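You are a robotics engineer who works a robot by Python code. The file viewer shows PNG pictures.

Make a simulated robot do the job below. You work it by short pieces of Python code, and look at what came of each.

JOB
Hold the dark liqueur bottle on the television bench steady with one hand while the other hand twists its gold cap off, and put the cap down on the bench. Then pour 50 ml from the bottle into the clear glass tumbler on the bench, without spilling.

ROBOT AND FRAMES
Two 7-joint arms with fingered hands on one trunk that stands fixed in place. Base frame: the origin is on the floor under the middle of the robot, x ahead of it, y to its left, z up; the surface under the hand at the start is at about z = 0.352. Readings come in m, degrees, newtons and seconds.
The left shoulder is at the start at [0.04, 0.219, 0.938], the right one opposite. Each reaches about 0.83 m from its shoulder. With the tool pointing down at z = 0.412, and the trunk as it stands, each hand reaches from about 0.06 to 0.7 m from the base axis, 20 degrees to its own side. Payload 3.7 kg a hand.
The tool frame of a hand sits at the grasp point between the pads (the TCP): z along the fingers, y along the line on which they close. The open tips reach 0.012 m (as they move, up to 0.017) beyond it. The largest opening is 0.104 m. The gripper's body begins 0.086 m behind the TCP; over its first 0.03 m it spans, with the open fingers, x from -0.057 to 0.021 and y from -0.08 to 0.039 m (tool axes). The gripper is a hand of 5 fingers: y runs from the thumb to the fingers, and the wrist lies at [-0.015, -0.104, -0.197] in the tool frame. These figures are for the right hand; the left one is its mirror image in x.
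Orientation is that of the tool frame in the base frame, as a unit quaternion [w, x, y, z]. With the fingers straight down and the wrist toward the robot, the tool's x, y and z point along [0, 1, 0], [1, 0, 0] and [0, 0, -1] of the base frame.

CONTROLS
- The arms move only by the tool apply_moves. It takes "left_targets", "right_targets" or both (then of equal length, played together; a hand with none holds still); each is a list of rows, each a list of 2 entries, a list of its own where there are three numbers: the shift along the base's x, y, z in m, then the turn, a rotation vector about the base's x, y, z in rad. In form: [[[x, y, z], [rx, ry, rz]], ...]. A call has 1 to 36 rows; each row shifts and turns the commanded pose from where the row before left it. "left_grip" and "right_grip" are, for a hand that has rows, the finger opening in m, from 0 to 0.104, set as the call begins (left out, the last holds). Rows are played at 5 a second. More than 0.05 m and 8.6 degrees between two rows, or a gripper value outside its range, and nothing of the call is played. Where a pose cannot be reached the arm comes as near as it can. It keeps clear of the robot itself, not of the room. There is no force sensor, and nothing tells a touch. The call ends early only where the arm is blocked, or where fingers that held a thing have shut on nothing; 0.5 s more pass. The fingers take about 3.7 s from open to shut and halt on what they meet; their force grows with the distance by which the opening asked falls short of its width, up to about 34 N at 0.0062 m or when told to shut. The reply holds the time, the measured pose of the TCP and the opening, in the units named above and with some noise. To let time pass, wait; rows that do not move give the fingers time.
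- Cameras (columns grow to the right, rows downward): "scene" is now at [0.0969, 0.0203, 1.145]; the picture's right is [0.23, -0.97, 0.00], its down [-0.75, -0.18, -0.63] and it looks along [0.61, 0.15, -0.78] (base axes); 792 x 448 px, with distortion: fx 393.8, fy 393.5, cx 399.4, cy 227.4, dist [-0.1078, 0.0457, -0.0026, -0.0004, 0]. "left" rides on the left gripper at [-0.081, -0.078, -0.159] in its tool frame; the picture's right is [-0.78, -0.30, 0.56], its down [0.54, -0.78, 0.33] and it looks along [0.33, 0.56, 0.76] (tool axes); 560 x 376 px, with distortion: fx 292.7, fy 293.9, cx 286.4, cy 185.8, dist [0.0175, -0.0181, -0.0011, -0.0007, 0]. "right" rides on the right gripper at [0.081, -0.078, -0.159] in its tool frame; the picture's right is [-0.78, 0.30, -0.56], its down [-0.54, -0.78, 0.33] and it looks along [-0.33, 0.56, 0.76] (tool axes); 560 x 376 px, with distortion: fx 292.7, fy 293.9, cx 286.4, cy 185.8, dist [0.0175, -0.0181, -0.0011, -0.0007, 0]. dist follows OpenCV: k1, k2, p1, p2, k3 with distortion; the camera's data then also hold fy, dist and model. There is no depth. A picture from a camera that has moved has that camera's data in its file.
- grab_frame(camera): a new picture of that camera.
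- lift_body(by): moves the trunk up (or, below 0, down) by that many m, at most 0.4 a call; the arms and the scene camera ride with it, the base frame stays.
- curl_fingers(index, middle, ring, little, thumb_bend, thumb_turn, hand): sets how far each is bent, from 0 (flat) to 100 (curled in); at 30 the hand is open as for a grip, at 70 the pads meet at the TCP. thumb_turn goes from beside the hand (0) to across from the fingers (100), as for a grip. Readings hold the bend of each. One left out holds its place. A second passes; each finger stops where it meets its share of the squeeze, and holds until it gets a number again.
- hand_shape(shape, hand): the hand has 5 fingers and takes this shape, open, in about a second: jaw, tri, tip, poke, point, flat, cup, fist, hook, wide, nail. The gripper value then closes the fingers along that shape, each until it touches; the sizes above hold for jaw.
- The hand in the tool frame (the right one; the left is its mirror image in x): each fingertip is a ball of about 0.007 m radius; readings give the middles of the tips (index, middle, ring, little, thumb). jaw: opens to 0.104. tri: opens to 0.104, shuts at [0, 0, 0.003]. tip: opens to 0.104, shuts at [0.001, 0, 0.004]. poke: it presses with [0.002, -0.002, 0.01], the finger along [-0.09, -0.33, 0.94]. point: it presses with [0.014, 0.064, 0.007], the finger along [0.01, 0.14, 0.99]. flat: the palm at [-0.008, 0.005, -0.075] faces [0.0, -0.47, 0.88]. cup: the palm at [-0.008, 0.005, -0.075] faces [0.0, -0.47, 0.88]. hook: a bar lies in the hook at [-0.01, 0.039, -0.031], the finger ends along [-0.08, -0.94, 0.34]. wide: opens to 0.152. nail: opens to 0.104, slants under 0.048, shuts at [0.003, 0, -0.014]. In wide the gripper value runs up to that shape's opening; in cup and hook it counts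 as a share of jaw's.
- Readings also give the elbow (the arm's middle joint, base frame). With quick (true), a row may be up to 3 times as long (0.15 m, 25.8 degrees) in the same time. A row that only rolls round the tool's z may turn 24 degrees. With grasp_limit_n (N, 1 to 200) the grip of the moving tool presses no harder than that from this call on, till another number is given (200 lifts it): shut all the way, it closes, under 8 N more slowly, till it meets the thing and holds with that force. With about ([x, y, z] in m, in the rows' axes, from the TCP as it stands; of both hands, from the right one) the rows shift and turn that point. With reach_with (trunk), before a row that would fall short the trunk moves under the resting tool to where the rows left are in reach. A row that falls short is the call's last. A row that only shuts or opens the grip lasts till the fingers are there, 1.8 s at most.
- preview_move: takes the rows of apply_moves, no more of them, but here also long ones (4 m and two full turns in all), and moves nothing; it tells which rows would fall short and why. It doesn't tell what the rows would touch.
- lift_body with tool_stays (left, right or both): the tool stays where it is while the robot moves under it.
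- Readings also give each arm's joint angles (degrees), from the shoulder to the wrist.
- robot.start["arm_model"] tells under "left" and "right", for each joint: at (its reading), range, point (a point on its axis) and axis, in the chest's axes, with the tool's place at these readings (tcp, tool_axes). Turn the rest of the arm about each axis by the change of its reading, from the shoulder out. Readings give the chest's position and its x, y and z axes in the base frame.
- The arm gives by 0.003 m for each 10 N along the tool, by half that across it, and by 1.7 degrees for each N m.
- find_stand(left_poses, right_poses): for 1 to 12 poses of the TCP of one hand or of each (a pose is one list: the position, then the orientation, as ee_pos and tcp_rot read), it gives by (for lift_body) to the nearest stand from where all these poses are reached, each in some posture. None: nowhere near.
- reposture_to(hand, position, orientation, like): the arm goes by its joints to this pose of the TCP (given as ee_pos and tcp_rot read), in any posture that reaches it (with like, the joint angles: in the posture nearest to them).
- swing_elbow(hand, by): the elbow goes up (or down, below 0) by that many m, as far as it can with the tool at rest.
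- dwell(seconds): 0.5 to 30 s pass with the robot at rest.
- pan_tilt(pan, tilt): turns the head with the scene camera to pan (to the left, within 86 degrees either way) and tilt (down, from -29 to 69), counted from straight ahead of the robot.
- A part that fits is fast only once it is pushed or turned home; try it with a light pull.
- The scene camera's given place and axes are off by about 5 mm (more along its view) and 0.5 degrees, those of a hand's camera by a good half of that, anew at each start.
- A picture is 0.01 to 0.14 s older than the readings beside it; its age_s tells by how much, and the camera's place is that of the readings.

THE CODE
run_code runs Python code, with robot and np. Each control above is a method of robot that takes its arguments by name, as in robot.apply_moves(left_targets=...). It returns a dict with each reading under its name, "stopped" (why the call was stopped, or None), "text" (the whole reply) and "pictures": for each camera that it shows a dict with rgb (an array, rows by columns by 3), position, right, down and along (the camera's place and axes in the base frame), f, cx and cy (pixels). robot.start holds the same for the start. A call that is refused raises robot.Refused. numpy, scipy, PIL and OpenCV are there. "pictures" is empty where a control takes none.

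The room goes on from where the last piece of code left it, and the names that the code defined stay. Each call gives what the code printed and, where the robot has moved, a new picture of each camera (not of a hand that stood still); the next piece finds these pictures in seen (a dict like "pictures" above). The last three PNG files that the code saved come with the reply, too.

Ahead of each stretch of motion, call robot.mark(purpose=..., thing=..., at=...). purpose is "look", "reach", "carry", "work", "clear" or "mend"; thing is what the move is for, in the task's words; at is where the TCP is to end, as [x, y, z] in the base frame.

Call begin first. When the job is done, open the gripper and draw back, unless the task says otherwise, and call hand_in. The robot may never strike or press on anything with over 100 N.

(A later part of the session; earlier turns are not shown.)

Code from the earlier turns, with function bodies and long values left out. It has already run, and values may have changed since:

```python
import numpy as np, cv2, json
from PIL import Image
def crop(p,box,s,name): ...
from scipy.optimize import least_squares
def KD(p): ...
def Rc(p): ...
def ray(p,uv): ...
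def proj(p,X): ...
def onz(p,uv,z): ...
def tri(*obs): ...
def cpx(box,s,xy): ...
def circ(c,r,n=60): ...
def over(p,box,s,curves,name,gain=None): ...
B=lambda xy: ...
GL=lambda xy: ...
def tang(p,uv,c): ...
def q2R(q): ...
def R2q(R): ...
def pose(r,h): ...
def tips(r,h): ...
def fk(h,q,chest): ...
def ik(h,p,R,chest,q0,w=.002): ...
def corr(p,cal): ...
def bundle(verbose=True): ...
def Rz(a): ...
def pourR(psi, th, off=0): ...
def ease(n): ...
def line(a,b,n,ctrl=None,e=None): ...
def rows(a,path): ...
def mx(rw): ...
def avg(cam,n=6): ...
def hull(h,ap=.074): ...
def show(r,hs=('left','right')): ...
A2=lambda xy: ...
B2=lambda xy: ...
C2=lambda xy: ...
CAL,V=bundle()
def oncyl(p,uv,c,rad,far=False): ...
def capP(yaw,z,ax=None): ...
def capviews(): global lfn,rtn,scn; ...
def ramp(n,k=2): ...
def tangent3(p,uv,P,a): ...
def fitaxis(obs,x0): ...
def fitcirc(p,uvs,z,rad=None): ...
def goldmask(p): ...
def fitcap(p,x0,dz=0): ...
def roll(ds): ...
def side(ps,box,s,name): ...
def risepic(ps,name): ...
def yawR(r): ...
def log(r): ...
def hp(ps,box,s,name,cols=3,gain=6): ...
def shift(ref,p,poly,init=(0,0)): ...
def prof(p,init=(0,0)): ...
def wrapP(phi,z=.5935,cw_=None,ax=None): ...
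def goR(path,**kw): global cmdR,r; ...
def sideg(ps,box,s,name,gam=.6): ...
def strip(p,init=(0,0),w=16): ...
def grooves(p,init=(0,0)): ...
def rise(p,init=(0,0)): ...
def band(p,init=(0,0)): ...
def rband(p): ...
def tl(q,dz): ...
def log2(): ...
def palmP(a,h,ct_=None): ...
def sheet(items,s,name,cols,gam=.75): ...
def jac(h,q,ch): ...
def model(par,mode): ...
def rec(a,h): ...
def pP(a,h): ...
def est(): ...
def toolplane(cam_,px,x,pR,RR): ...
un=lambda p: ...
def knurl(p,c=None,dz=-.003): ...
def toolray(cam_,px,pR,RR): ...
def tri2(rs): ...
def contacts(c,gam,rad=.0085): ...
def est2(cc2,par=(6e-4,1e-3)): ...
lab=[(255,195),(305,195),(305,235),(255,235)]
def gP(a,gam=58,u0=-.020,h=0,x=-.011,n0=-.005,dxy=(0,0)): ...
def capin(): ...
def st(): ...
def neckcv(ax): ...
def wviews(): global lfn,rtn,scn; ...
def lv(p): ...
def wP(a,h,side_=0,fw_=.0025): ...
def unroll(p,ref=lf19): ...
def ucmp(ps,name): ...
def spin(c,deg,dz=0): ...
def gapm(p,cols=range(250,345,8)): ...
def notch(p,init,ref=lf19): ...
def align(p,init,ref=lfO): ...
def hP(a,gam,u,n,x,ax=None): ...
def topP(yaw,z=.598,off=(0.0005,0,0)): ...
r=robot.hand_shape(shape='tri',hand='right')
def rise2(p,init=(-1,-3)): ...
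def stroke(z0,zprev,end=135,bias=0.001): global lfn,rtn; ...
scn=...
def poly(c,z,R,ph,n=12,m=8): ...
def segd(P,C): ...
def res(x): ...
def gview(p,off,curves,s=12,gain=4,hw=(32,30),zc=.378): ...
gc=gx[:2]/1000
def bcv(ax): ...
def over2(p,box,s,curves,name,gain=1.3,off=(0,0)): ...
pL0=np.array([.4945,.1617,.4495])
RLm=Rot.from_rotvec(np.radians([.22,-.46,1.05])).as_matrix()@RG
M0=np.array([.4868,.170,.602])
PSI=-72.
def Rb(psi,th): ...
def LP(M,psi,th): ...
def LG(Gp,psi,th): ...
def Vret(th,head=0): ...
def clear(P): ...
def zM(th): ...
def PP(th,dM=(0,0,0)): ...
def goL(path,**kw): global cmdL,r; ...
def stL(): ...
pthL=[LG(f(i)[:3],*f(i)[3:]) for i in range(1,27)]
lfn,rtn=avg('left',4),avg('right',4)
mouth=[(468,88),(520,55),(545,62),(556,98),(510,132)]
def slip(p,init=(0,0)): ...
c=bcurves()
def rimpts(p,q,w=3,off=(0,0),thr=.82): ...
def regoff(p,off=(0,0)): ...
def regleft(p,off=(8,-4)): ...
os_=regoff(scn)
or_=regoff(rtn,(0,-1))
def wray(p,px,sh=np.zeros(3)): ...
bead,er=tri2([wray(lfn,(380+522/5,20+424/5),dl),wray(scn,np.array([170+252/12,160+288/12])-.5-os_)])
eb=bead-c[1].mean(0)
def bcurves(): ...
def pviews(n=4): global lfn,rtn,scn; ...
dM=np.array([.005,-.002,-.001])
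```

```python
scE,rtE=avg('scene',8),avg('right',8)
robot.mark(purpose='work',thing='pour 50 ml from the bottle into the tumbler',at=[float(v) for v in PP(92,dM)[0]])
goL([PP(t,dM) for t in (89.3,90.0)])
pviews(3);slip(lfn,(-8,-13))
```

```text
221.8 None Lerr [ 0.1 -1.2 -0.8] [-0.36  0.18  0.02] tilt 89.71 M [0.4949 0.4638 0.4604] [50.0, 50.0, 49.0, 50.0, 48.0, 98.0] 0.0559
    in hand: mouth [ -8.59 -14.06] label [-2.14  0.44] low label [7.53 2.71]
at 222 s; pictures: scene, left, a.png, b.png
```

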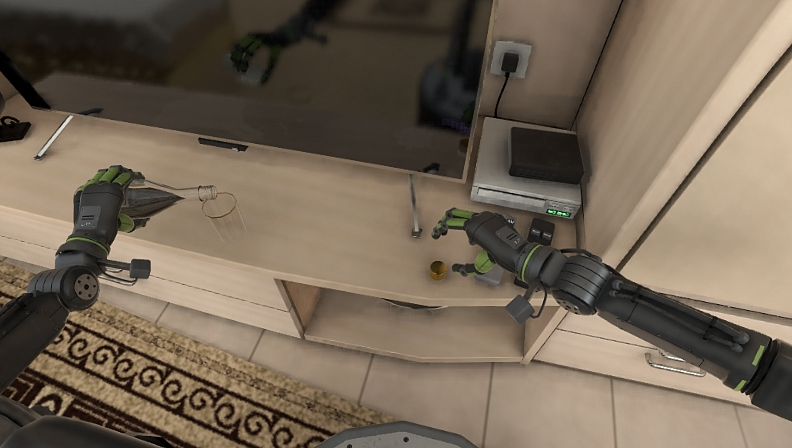

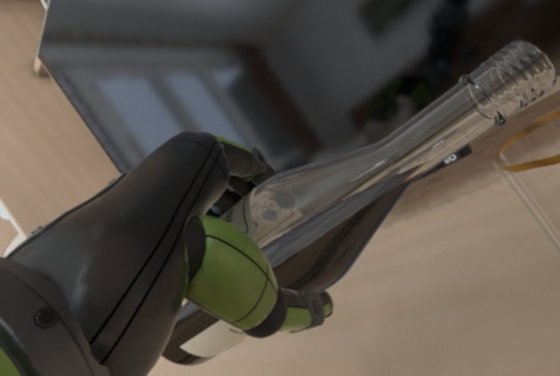

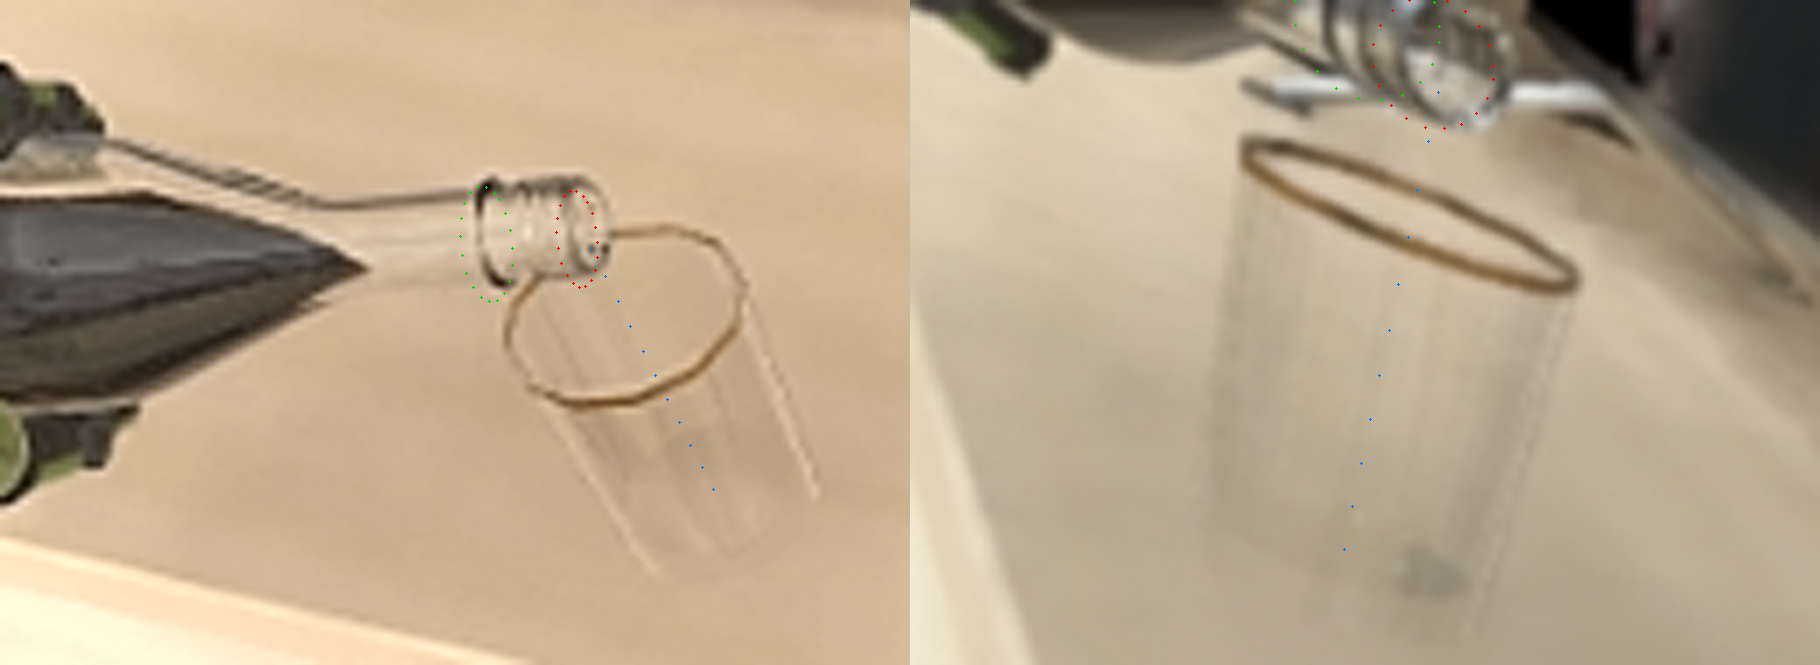

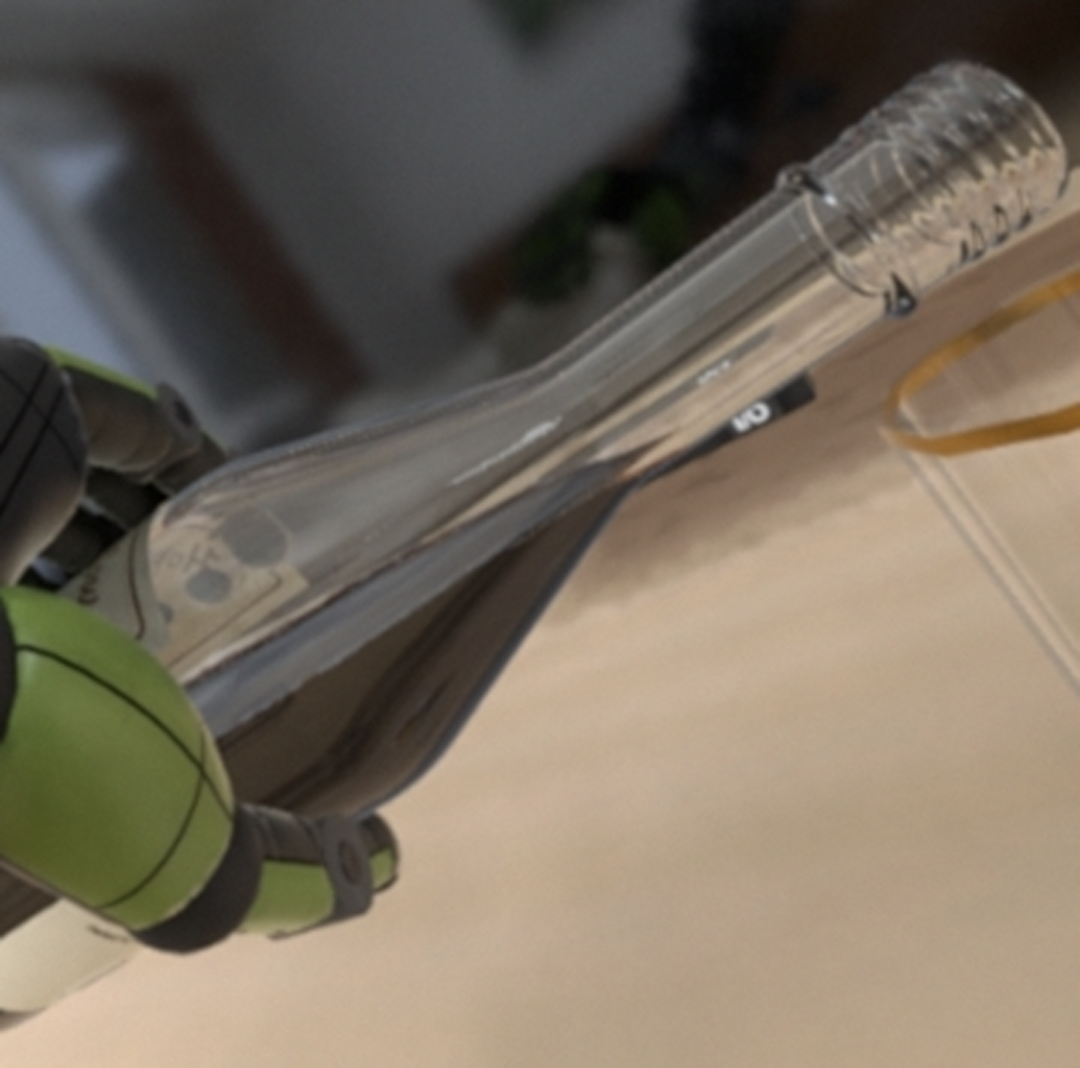

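```python
goL([PP(t,dM) for t in (90.6,91.2)])
pviews(3);slip(lfn,(-8,-13))
```

```text
223.2 None Lerr [-0.5 -0.5 -2. ] [-0.07  0.03  0.02] tilt 91.14 M [0.4943 0.4645 0.4583] [50.0, 50.0, 49.0, 50.0, 48.0, 98.0] 0.0559
    in hand: mouth [ -8.54 -13.36] label [-1.41  0.54] low label [7.47 2.75]
at 224 s; pictures: scene, a.png, b.png
```

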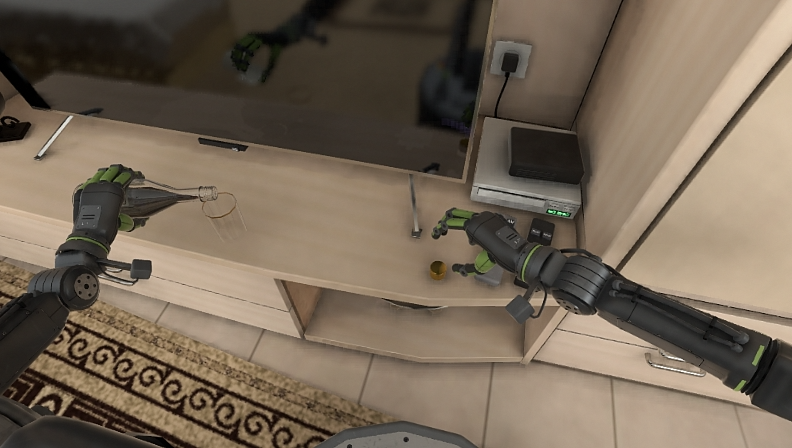

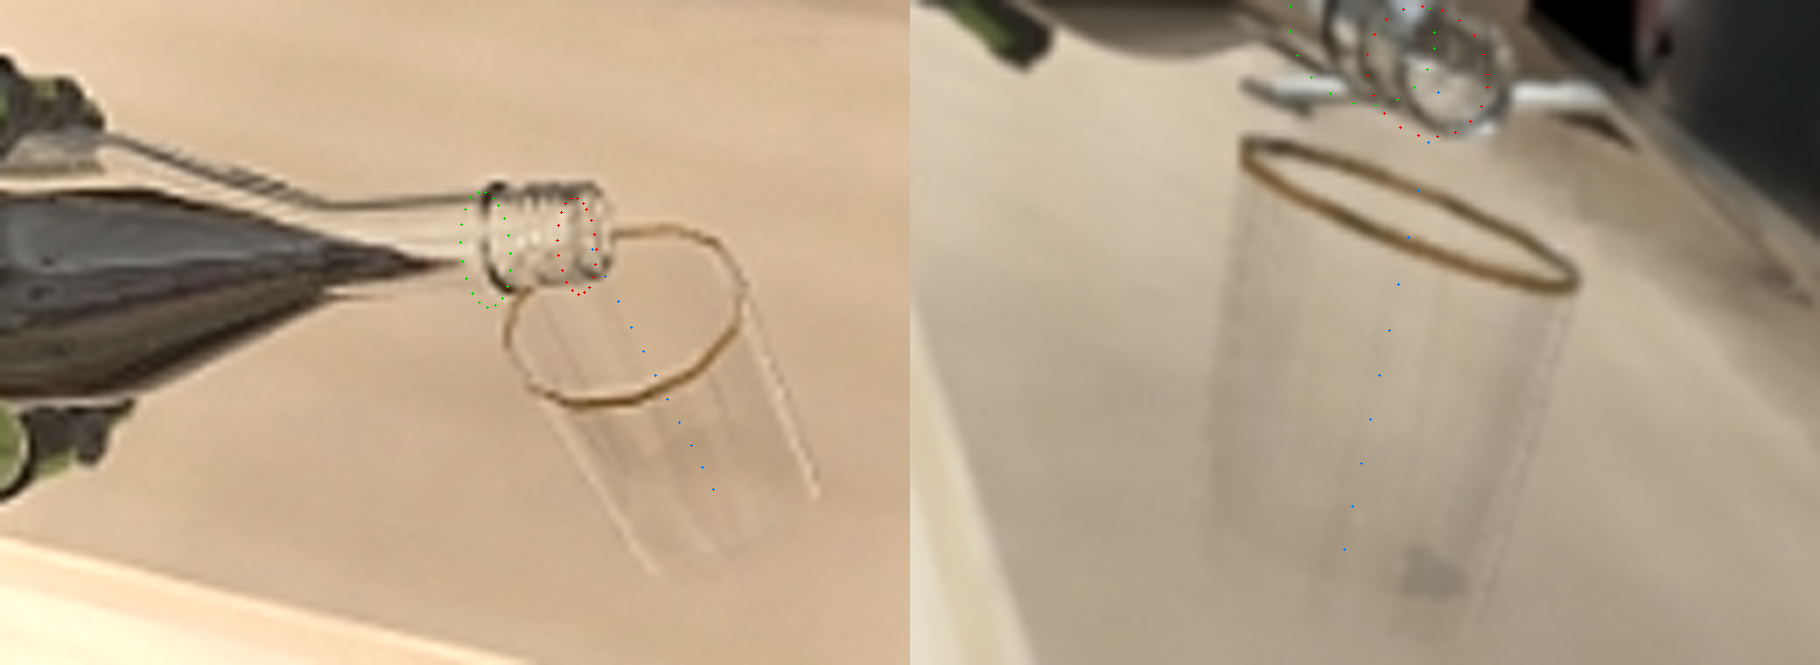

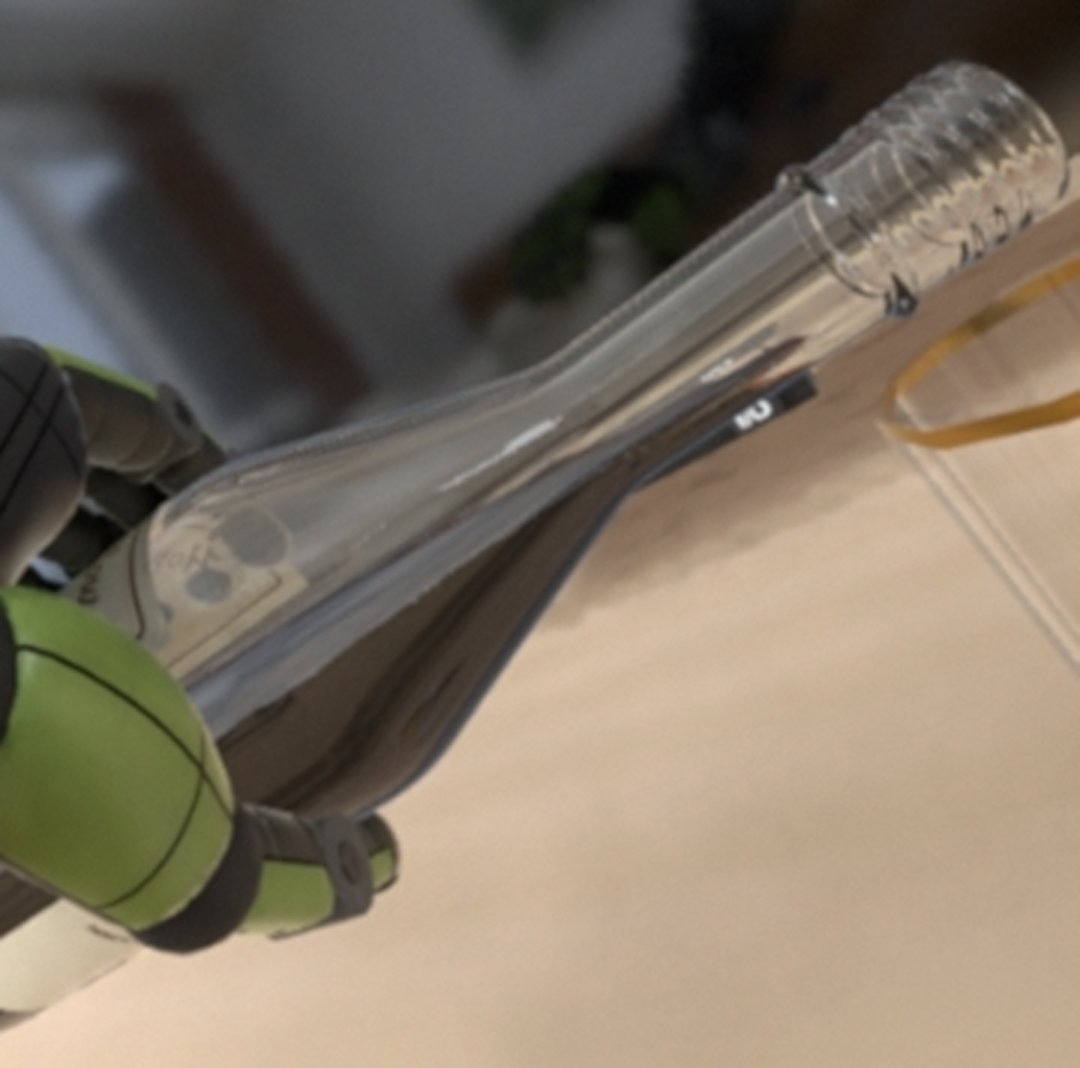

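```python
scE,rtE=avg('scene',8),avg('right',8)
goL([PP(t,dM) for t in (91.7,92.2)])
pviews(2);slip(lfn,(-8,-13))
```

```text
224.6 None Lerr [-1.  -2.6 -4. ] [-0.07  0.41  0.1 ] tilt 92.26 M [0.494  0.4624 0.4557] [50.0, 50.0, 49.0, 50.0, 48.0, 98.0] 0.0559
    in hand: mouth [ -8.93 -15.47] label [-1.26  0.75] low label [4.53 4.63]
at 225 s; pictures: scene, a.png, b.png
```

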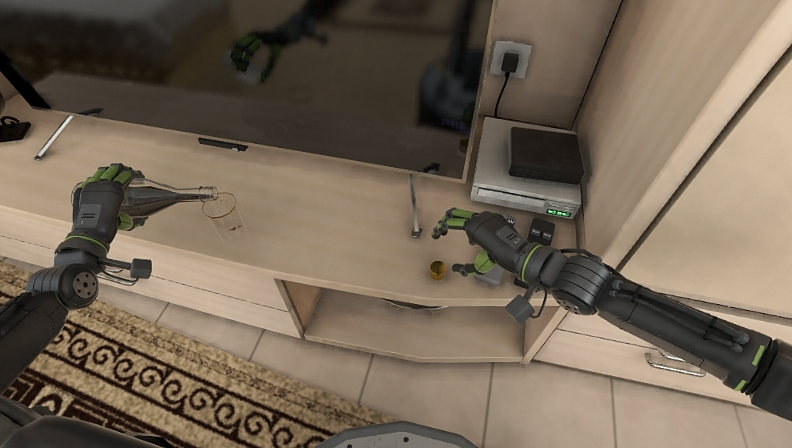

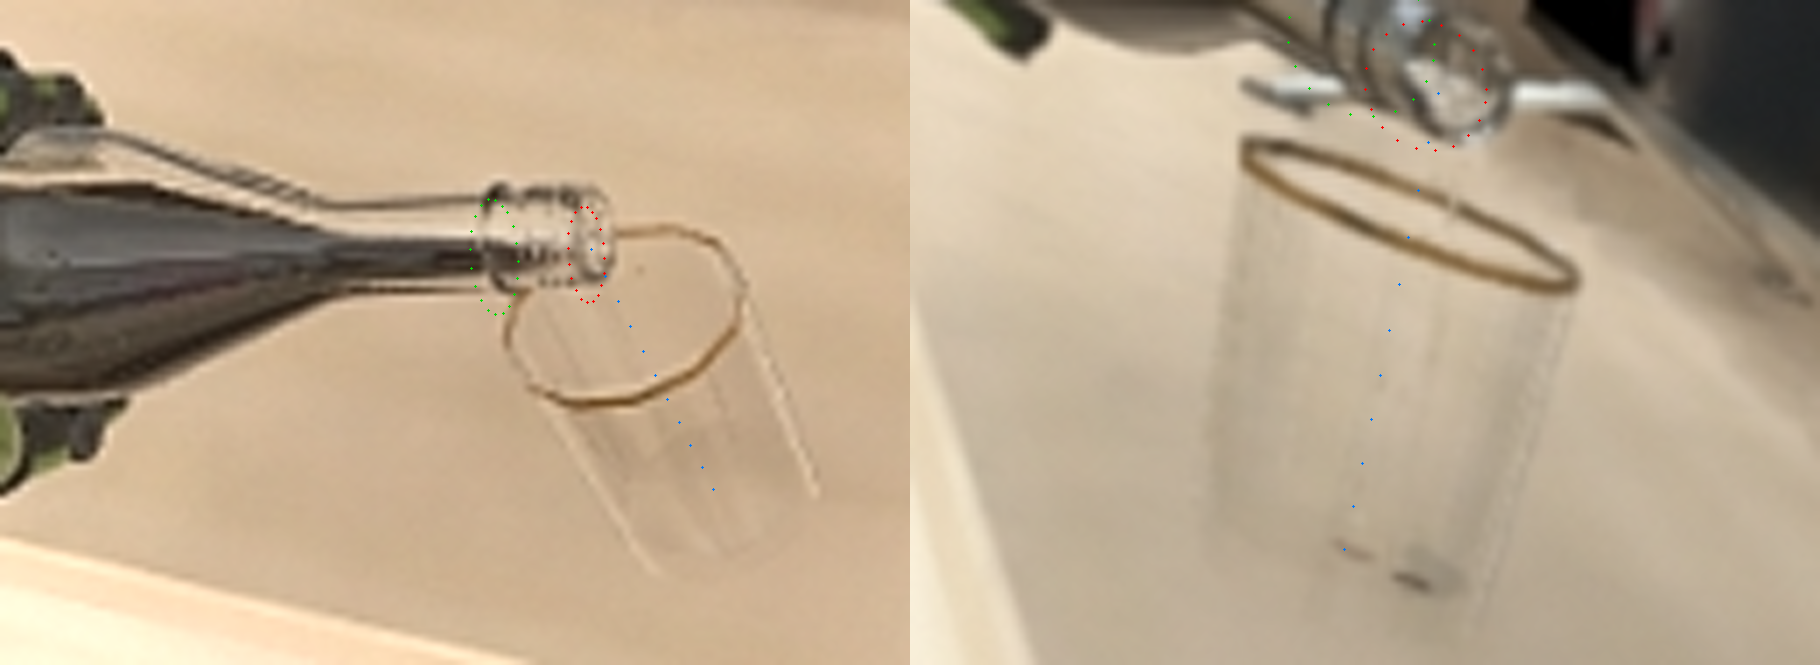

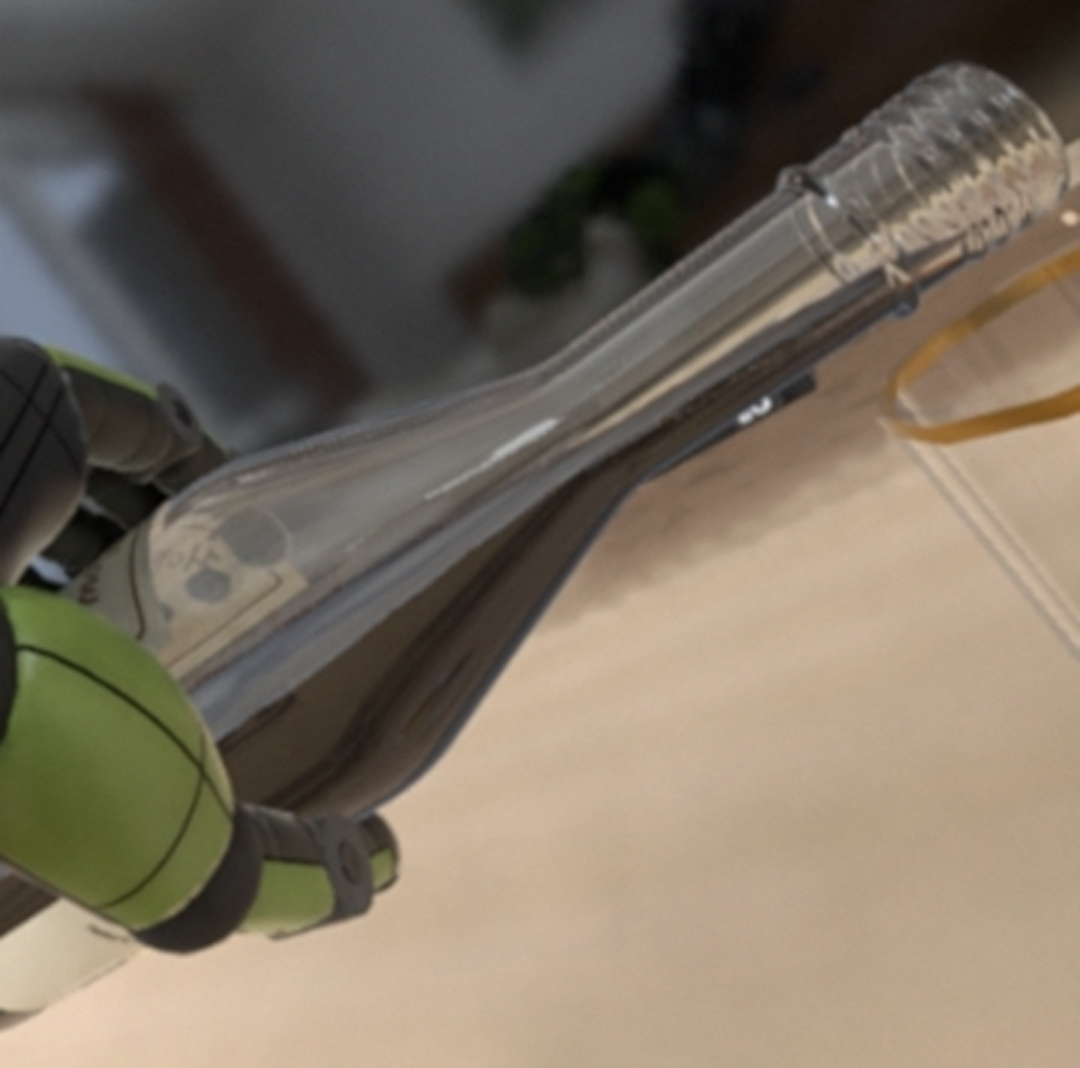

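```python
ZF=.3605
def rin(z): return .0255+.05*(z-ZF)
def Vg(z): 
    a,b=rin(ZF),rin(z);return 1e6*np.pi*(z-ZF)*(a*a+a*b+b*b)/3
def ring(z,rr,n=48):
    t=np.linspace(0,2*np.pi,n,endpoint=False);return np.c_[gc[0]+rr*np.cos(t),gc[1]+rr*np.sin(t),np.full(n,z)]
def lviews(n=2):
    global scn,rtn
    scn,rtn=avg('scene',n),avg('right',n);c=[ring(ZF,rin(ZF),24),ring(.384,rin(.384),24)]
    a=over2(scn,(180,175,260,255),10,c,None,1.4,os_);b=over2(rtn,(65,15,155,115),8,c,None,1.1,or_)
    Image.fromarray(np.hstack([a,b])).save('a.png')
dM0=np.array(dM);dM=np.array([.001,0,0.])
goL([PP(92.5,(dM0+dM)/2),PP(92.8,dM)])
lviews(2)
```

```text
227.7 None Lerr [ 1.4 -1.2 -3.3] [-0.31  0.24  0.18] tilt 92.58 M [0.4926 0.4659 0.458 ] [50.0, 50.0, 49.0, 50.0, 48.0, 98.0] 0.0559
at 228 s; pictures: scene, left, a.png
```

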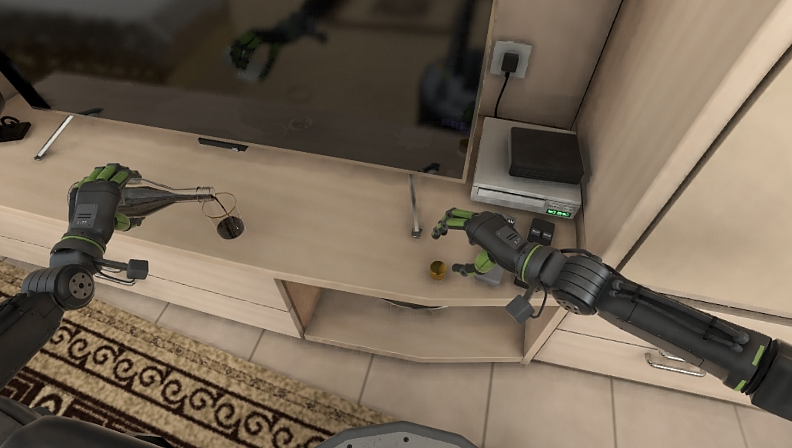

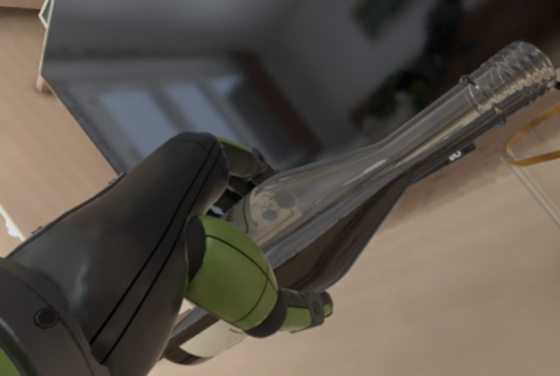

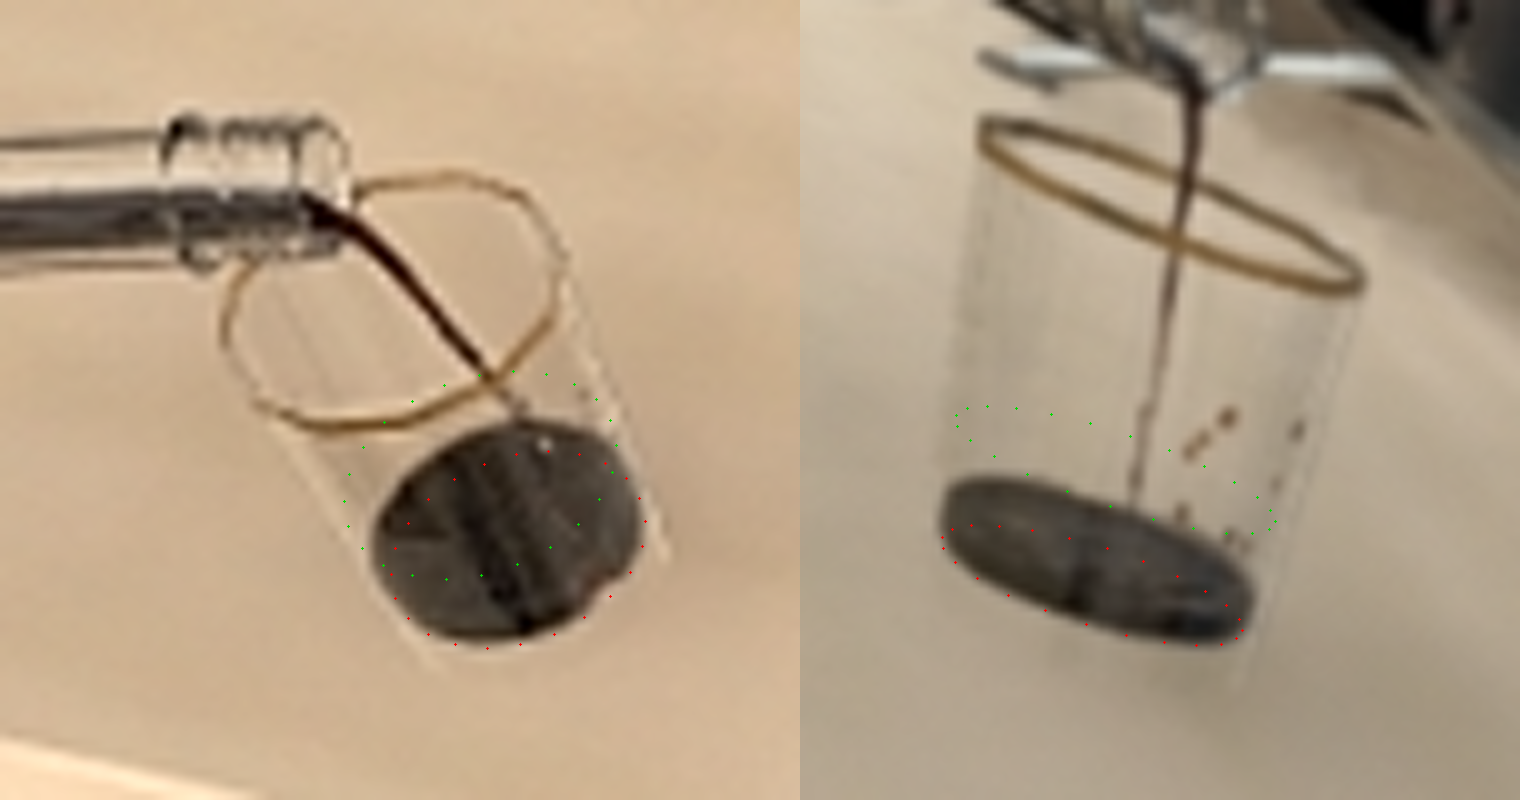

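```python
from scipy.ndimage import map_coordinates
qE=corr(rtE,CAL);az0=np.arctan2(gc[1]-qE['position'][1],gc[0]-qE['position'][0])
zz=np.arange(ZF+.001,.415,.0005);angs=az0+np.radians([-45,-35,-25,15,22,30,38,45,52])
UV=np.array([proj(qE,np.c_[gc[0]+rin(zz)*np.cos(a),gc[1]+rin(zz)*np.sin(a),zz])+or_ for a in angs])
gE=map_coordinates(rtE['rgbf'].mean(2),[UV[...,1],UV[...,0]],order=1)
def level(img):
    g=map_coordinates(np.asarray(img,float).mean(2),[UV[...,1],UV[...,0]],order=1)/gE;out=[]
    for row in g:
        lo=np.median(row[:6]);hi=np.median(row[-15:]);m=(lo+hi)/2;i=np.argmax(row>m)
        if i>0: out.append(zz[i-1]+.0005*(m-row[i-1])/(row[i]-row[i-1]))
    return float(np.median(out))
def meas():
    f=robot.grab_frame(camera='right');z=level(f['pictures']['right']['rgb']);log.append((f.get('t'),z,Vg(z)));print(f.get('t'),round(z,4),round(Vg(z),1));return Vg(z)
log=[];print('before',Vg(level(rtn['rgbf'])))
v=meas()
for k in range(4):
    if v>43: goL([PP(t,dM) for t in (91,89.5)]);break
    r=robot.dwell(seconds=.5);v2=meas()
    if v2-v<.6 and v2<43: break
    v=v2
lviews(2)
```

```text
before 20.85276101596603
None 0.3746 29.6
None 0.3757 32.0
None 0.3745 29.4
at 232 s; pictures: scene, a.png
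```

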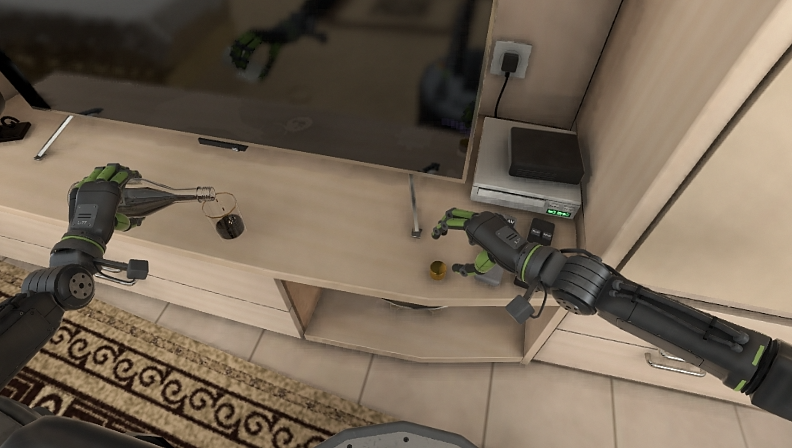

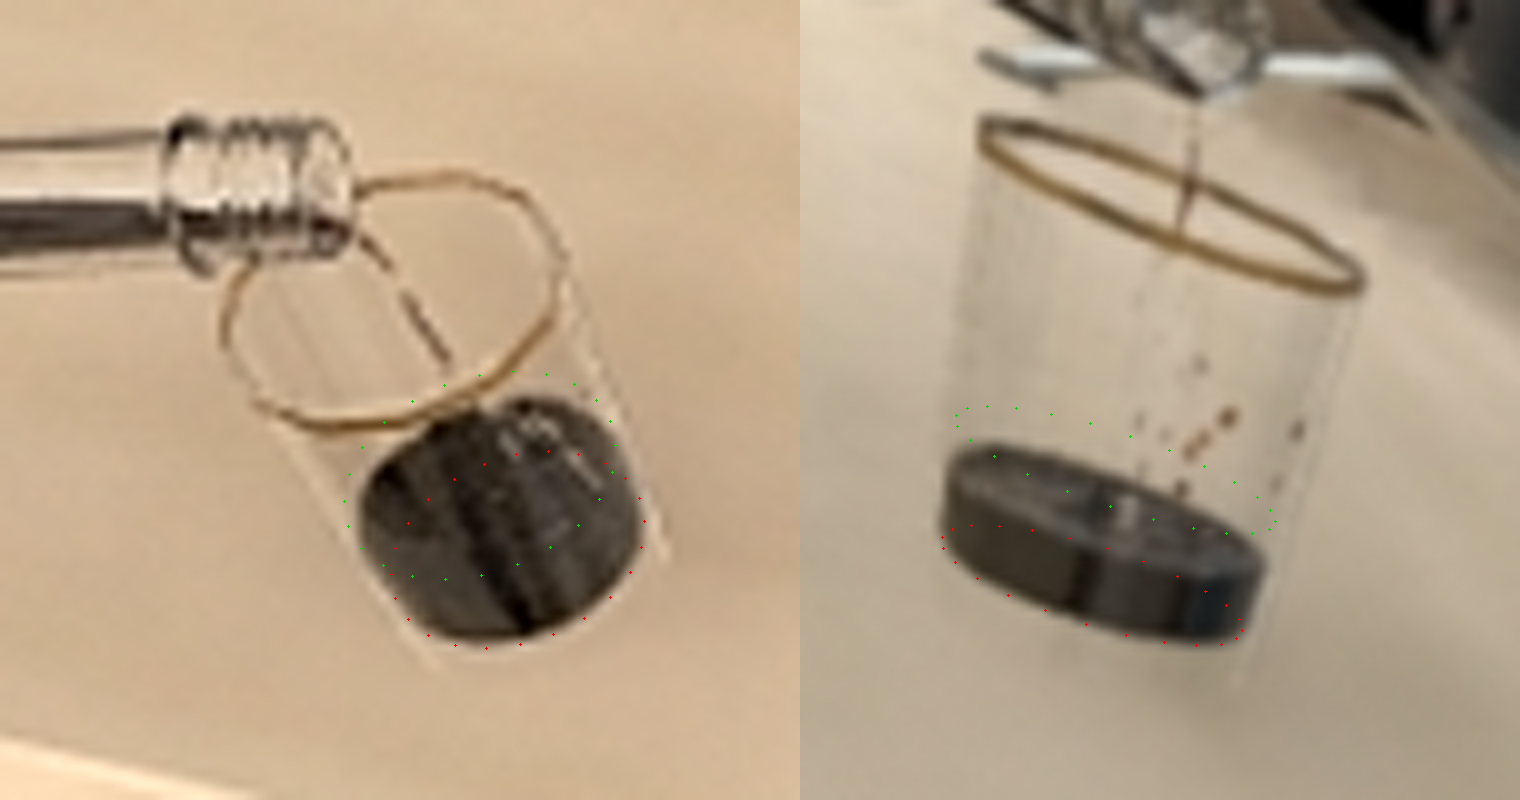

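```python
from scipy.spatial import ConvexHull
def edgepts(p,ref,off,zc,gam=1.0):
    q=corr(p,CAL);c=proj(q,np.r_[gc,zc])[0]+off;A=(p['rgbf'].mean(2)/np.maximum(ref['rgbf'].mean(2),1))**gam;P=[]
    for a in np.radians(np.arange(0,360,4)):
        s=np.arange(4,30,.1);uv=c+s[:,None]*[np.cos(a),np.sin(a)];g=map_coordinates(A,[uv[:,1],uv[:,0]],order=1)
        i=np.argmax((g>.7**gam)&(s>6))
        if i<20 or i>len(s)-36: continue
        lo=np.median(g[max(i-32,0):i-15]);hi=np.median(g[i+18:i+35]);m=(lo+hi)/2;j=i-15+np.argmax(g[i-15:]>m)
        P.append(uv[j-1]+(uv[j]-uv[j-1])*(m-g[j-1])/(g[j]-g[j-1]+1e-9))
    return np.array(P)
def sil(q,x,off):
    U=proj(q,np.r_[ring(x[0],x[2],72),ring(x[1],x[2]+.05*(x[1]-x[0]),72)])+off;return U
def fitliq(p,ref,off,zc=.369,gam=1.):
    q=corr(p,CAL);P=edgepts(p,ref,off,zc,gam);ax=np.diff(proj(q,[np.r_[gc,.36],np.r_[gc,.38]]),axis=0)[0];ax/=np.linalg.norm(ax);lat=np.array([-ax[1],ax[0]])
    def res(x):
        E=ConvexHull(sil(q,x,off+lat*x[3])).equations;return (P@E[:,:2].T+E[:,2]).max(1)
    f=least_squares(res,[ZF,2*zc-ZF,.0255,0],loss='soft_l1',f_scale=.15,x_scale=[.001,.001,.001,1]);x=f.x;h=x[1]-x[0];a=x[2];b=a+.05*h
    print(p['cam'],'gam',gam,'floor %.4f level %.4f r %.4f lat %.2f  h %.1f V %.1f  rms %.2f n %d'%(*x,h*1e3,1e6*np.pi*h*(a*a+a*b+b*b)/3,np.median(abs(f.fun))*1.48,len(P)));return x,P
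lviews(6)
for gam in (1,2.2):
    fitliq(scn,scE,os_,gam=gam);fitliq(rtn,rtE,or_,gam=gam)
print(Vg(level(rtn['rgbf'])));lfn=avg('left',1);slip(lfn,(-8,-13))
```

```text
scene gam 1 floor 0.3616 level 0.3789 r 0.0252 lat 0.01  h 17.4 V 35.9  rms 0.13 n 90
right gam 1 floor 0.3611 level 0.3778 r 0.0258 lat 0.08  h 16.7 V 36.2  rms 0.13 n 90
scene gam 2.2 floor 0.3615 level 0.3789 r 0.0255 lat -0.01  h 17.4 V 36.8  rms 0.15 n 90
right gam 2.2 floor 0.3608 level 0.3779 r 0.0261 lat 0.14  h 17.2 V 38.0  rms 0.13 n 90
35.5852573376614
    in hand: mouth [ -9.44 -14.23] label [-1.34  0.74] low label [6.93 2.74]
at 235 s; pictures: a.png
```

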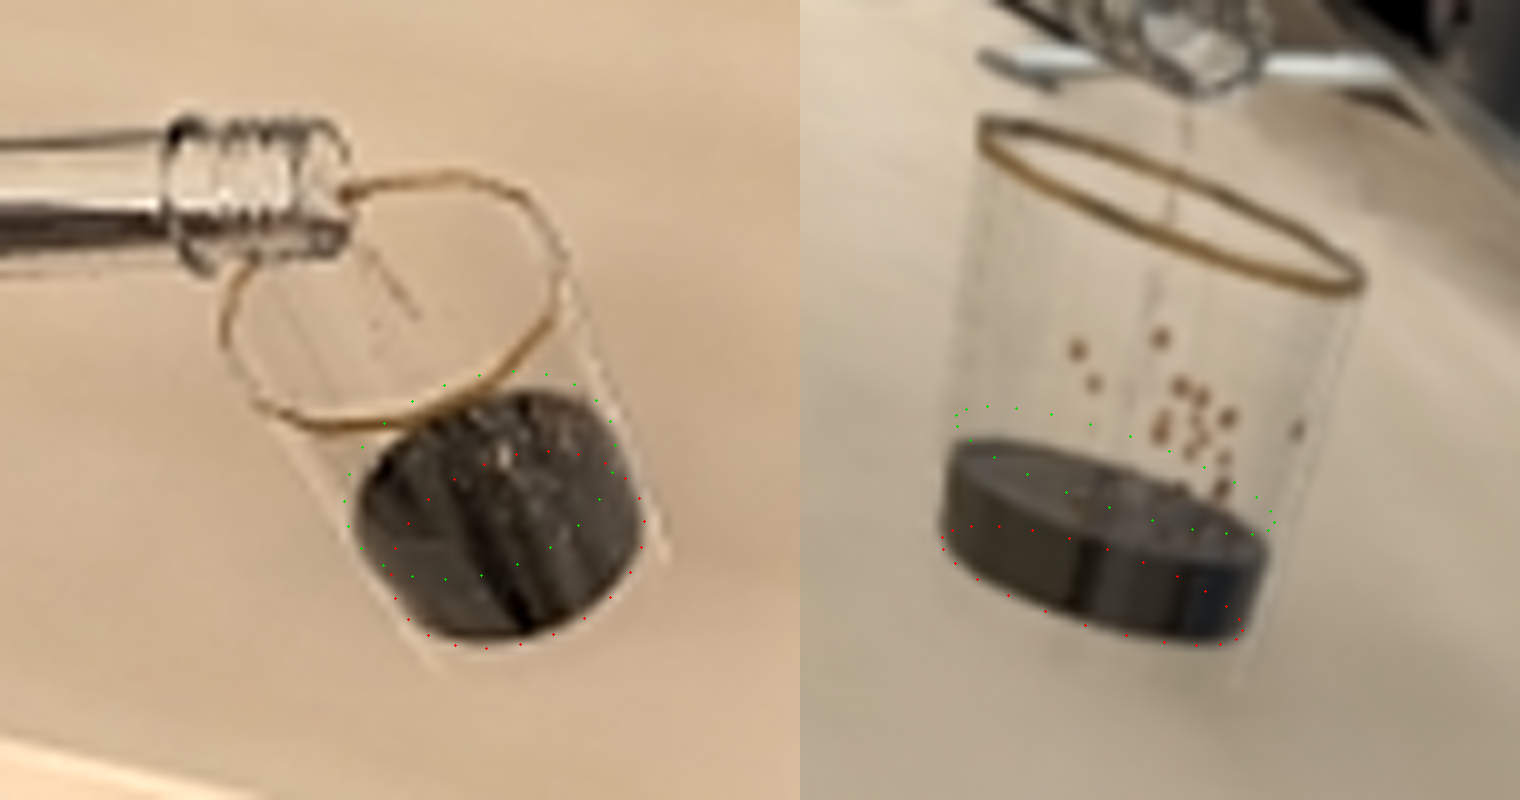

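```python
goL([PP(93.3,dM)])
vs=[meas()];back=False
for k in range(12):
    rate=max(0,(vs[-1]-vs[-2])) if len(vs)>1 else 2.
    if vs[-1]+min(rate,4)*1.0>=48.8:
        goL([PP(t,dM) for t in (91.5,89.5)]);back=True;break
    if len(vs)>4 and vs[-1]-vs[-4]<1.0: break
    r=robot.dwell(seconds=.5);print(r['t'],end=' ');vs.append(meas())
print('back',back);stL();lviews(3)
for gam in (1,2.2):
    fitliq(scn,scE,os_,.372,gam);fitliq(rtn,rtE,or_,.372,gam)
```

```text
236.5 None Lerr [-0.1 -2.1 -2.3] [-0.49  0.06  0.13] tilt 92.85 M [0.491  0.4649 0.4594] [50.0, 50.0, 49.0, 50.0, 48.0, 98.0] 0.0559
None 0.3782 37.4
237.1 None 0.3784 37.9
237.6 None 0.3786 38.2
238.2 None 0.3804 42.3
238.8 None 0.3814 44.4
239.4 None 0.3819 45.5
240.0 None 0.3825 46.8
240.5 None 0.3833 48.7
241.5 None Lerr [ 0.3 -0.9 -3.7] [-0.1   0.3   0.09] tilt 89.49 M [0.4914 0.4662 0.458 ] [50.0, 50.0, 49.0, 50.0, 48.0, 98.0] 0.0559
back True
241.5 None Lerr [ 0.3 -0.9 -3.7] [-0.1   0.3   0.09] tilt 89.49 M [0.4914 0.4662 0.458 ] [50.0, 50.0, 49.0, 50.0, 48.0, 98.0] 0.0559
scene gam 1 floor 0.3598 level 0.3823 r 0.0262 lat 0.01  h 22.5 V 50.5  rms 0.37 n 90
right gam 1 floor 0.3594 level 0.3835 r 0.0268 lat 0.03  h 24.1 V 56.6  rms 0.10 n 90
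scene gam 2.2 floor 0.3598 level 0.3824 r 0.0265 lat -0.01  h 22.6 V 52.2  rms 0.38 n 90
right gam 2.2 floor 0.3591 level 0.3837 r 0.0271 lat 0.10  h 24.5 V 59.1  rms 0.11 n 90
at 242 s; pictures: scene, left, a.png
```

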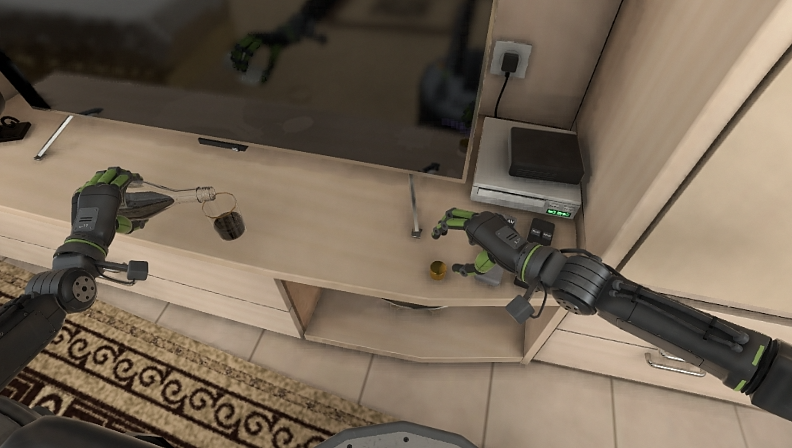

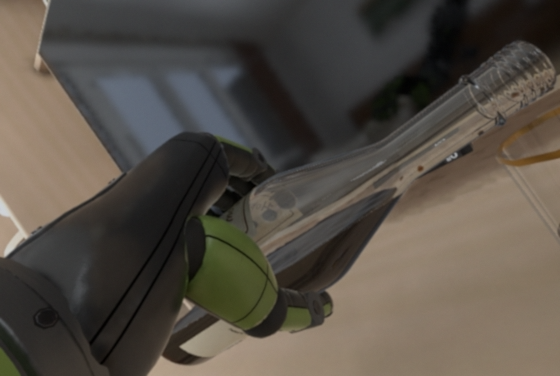

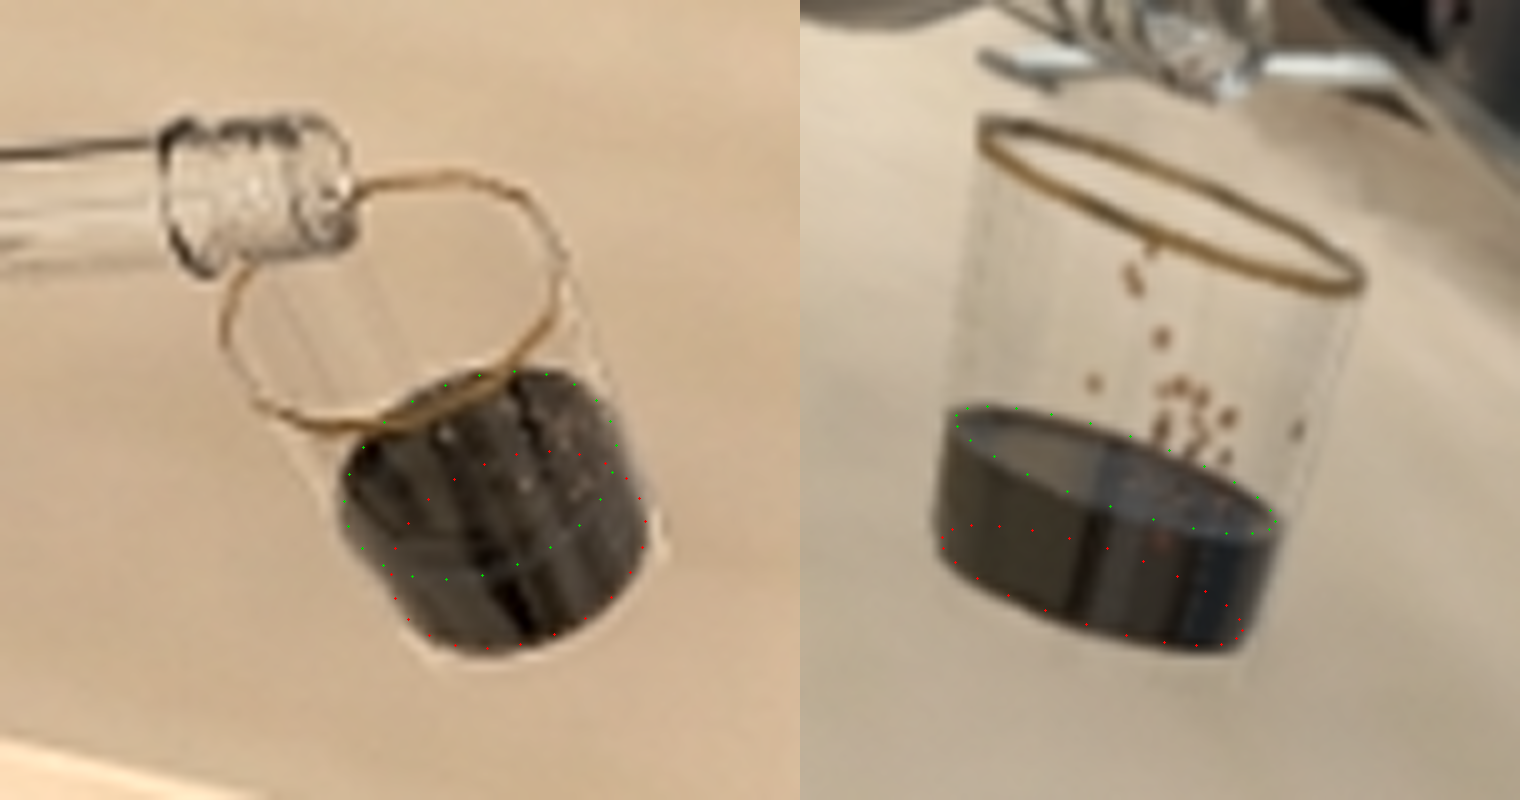

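```python
lviews(6)
for gam in (1,):
    fitliq(scn,scE,os_,.372,gam);fitliq(rtn,rtE,or_,.372,gam)
for P in pthL:
    a=P[1]@RLm.T@[0,0,1];print(P[0].round(4),np.degrees(np.arccos(np.clip(a[2],-1,1))).round(1),(P[0]+P[1]@((M0-pL0)@RLm)).round(3),clear(P))
print(M0,pL0,mouth,lab)
```

```text
scene gam 1 floor 0.3598 level 0.3820 r 0.0262 lat 0.04  h 22.2 V 49.9  rms 0.36 n 90
right gam 1 floor 0.3595 level 0.3836 r 0.0268 lat 0.05  h 24.1 V 56.6  rms 0.10 n 90
[0.4945 0.1617 0.454 ] 0.0 [0.487 0.17  0.606] (180, 5, np.float64(0.536))
[0.4941 0.1625 0.464 ] 0.0 [0.486 0.171 0.616] (179, 14, np.float64(0.536))
[0.493  0.1647 0.4779] 0.0 [0.485 0.173 0.63 ] (177, 28, np.float64(0.535))
[0.4917 0.1677 0.49  ] 0.0 [0.484 0.176 0.642] (174, 40, np.float64(0.533))
[0.4898 0.1738 0.498 ] 0.0 [0.482 0.182 0.65 ] (169, 48, np.float64(0.531))
[0.4853 0.1894 0.5138] 0.4 [0.477 0.196 0.666] (157, 64, np.float64(0.526))
[0.4782 0.2143 0.5341] 1.6 [0.469 0.218 0.687] (142, 84, np.float64(0.518))
[0.4708 0.2429 0.5497] 3.0 [0.461 0.242 0.702] (125, 99, np.float64(0.51))
[0.4624 0.276  0.5596] 5.1 [0.452 0.269 0.712] (107, 108, np.float64(0.501))
[0.4528 0.3155 0.5683] 8.2 [0.442 0.3   0.72 ] (83, 115, np.float64(0.489))
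[0.4445 0.3568 0.5744] 12.0 [0.435 0.331 0.725] (61, 121, np.float64(0.479))
[0.4401 0.3952 0.5764] 16.0 [0.433 0.358 0.725] (51, 122, np.float64(0.473))
[0.4387 0.4317 0.5741] 20.7 [0.435 0.382 0.719] (42, 120, np.float64(0.471))
[0.4376 0.4682 0.5685] 26.4 [0.438 0.405 0.708] (40, 116, np.float64(0.47))
[0.4368 0.5014 0.5609] 32.3 [0.442 0.424 0.693] (59, 111, np.float64(0.469))
[0.4365 0.5278 0.5525] 38.0 [0.447 0.439 0.676] (80, 106, np.float64(0.469))
[0.4384 0.5496 0.5405] 43.6 [0.454 0.449 0.655] (83, 98, np.float64(0.471))
[0.4425 0.5694 0.524 ] 49.3 [0.464 0.459 0.628] (80, 86, np.float64(0.477))
[0.4471 0.585  0.5066] 54.7 [0.473 0.466 0.599] (72, 74, np.float64(0.486))
[0.4502 0.5941 0.4921] 59.0 [0.479 0.469 0.576] (70, 65, np.float64(0.492))
[0.4519 0.5989 0.4804] 62.5 [0.483 0.469 0.556] (71, 57, np.float64(0.496))
[0.4533 0.6027 0.4695] 65.7 [0.486 0.47  0.537] (65, 51, np.float64(0.499))
[0.4543 0.6053 0.4602] 68.4 [0.488 0.469 0.522] (56, 45, np.float64(0.501))
[0.4547 0.6064 0.4536] 70.3 [0.489 0.469 0.51 ] (47, 41, np.float64(0.502))
[0.4547 0.6067 0.4493] 71.6 [0.49  0.468 0.503] (41, 39, np.float64(0.502))
[0.4546 0.6068 0.4466] 72.5 [0.49  0.467 0.498] (37, 37, np.float64(0.503))
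[0.4868 0.17   0.602 ] [0.4945 0.1617 0.4495] [(468, 88), (520, 55), (545, 62), (556, 98), (510, 132)] [(255, 195), (305, 195), (305, 235), (255, 235)]
at 243 s; pictures: a.png
```

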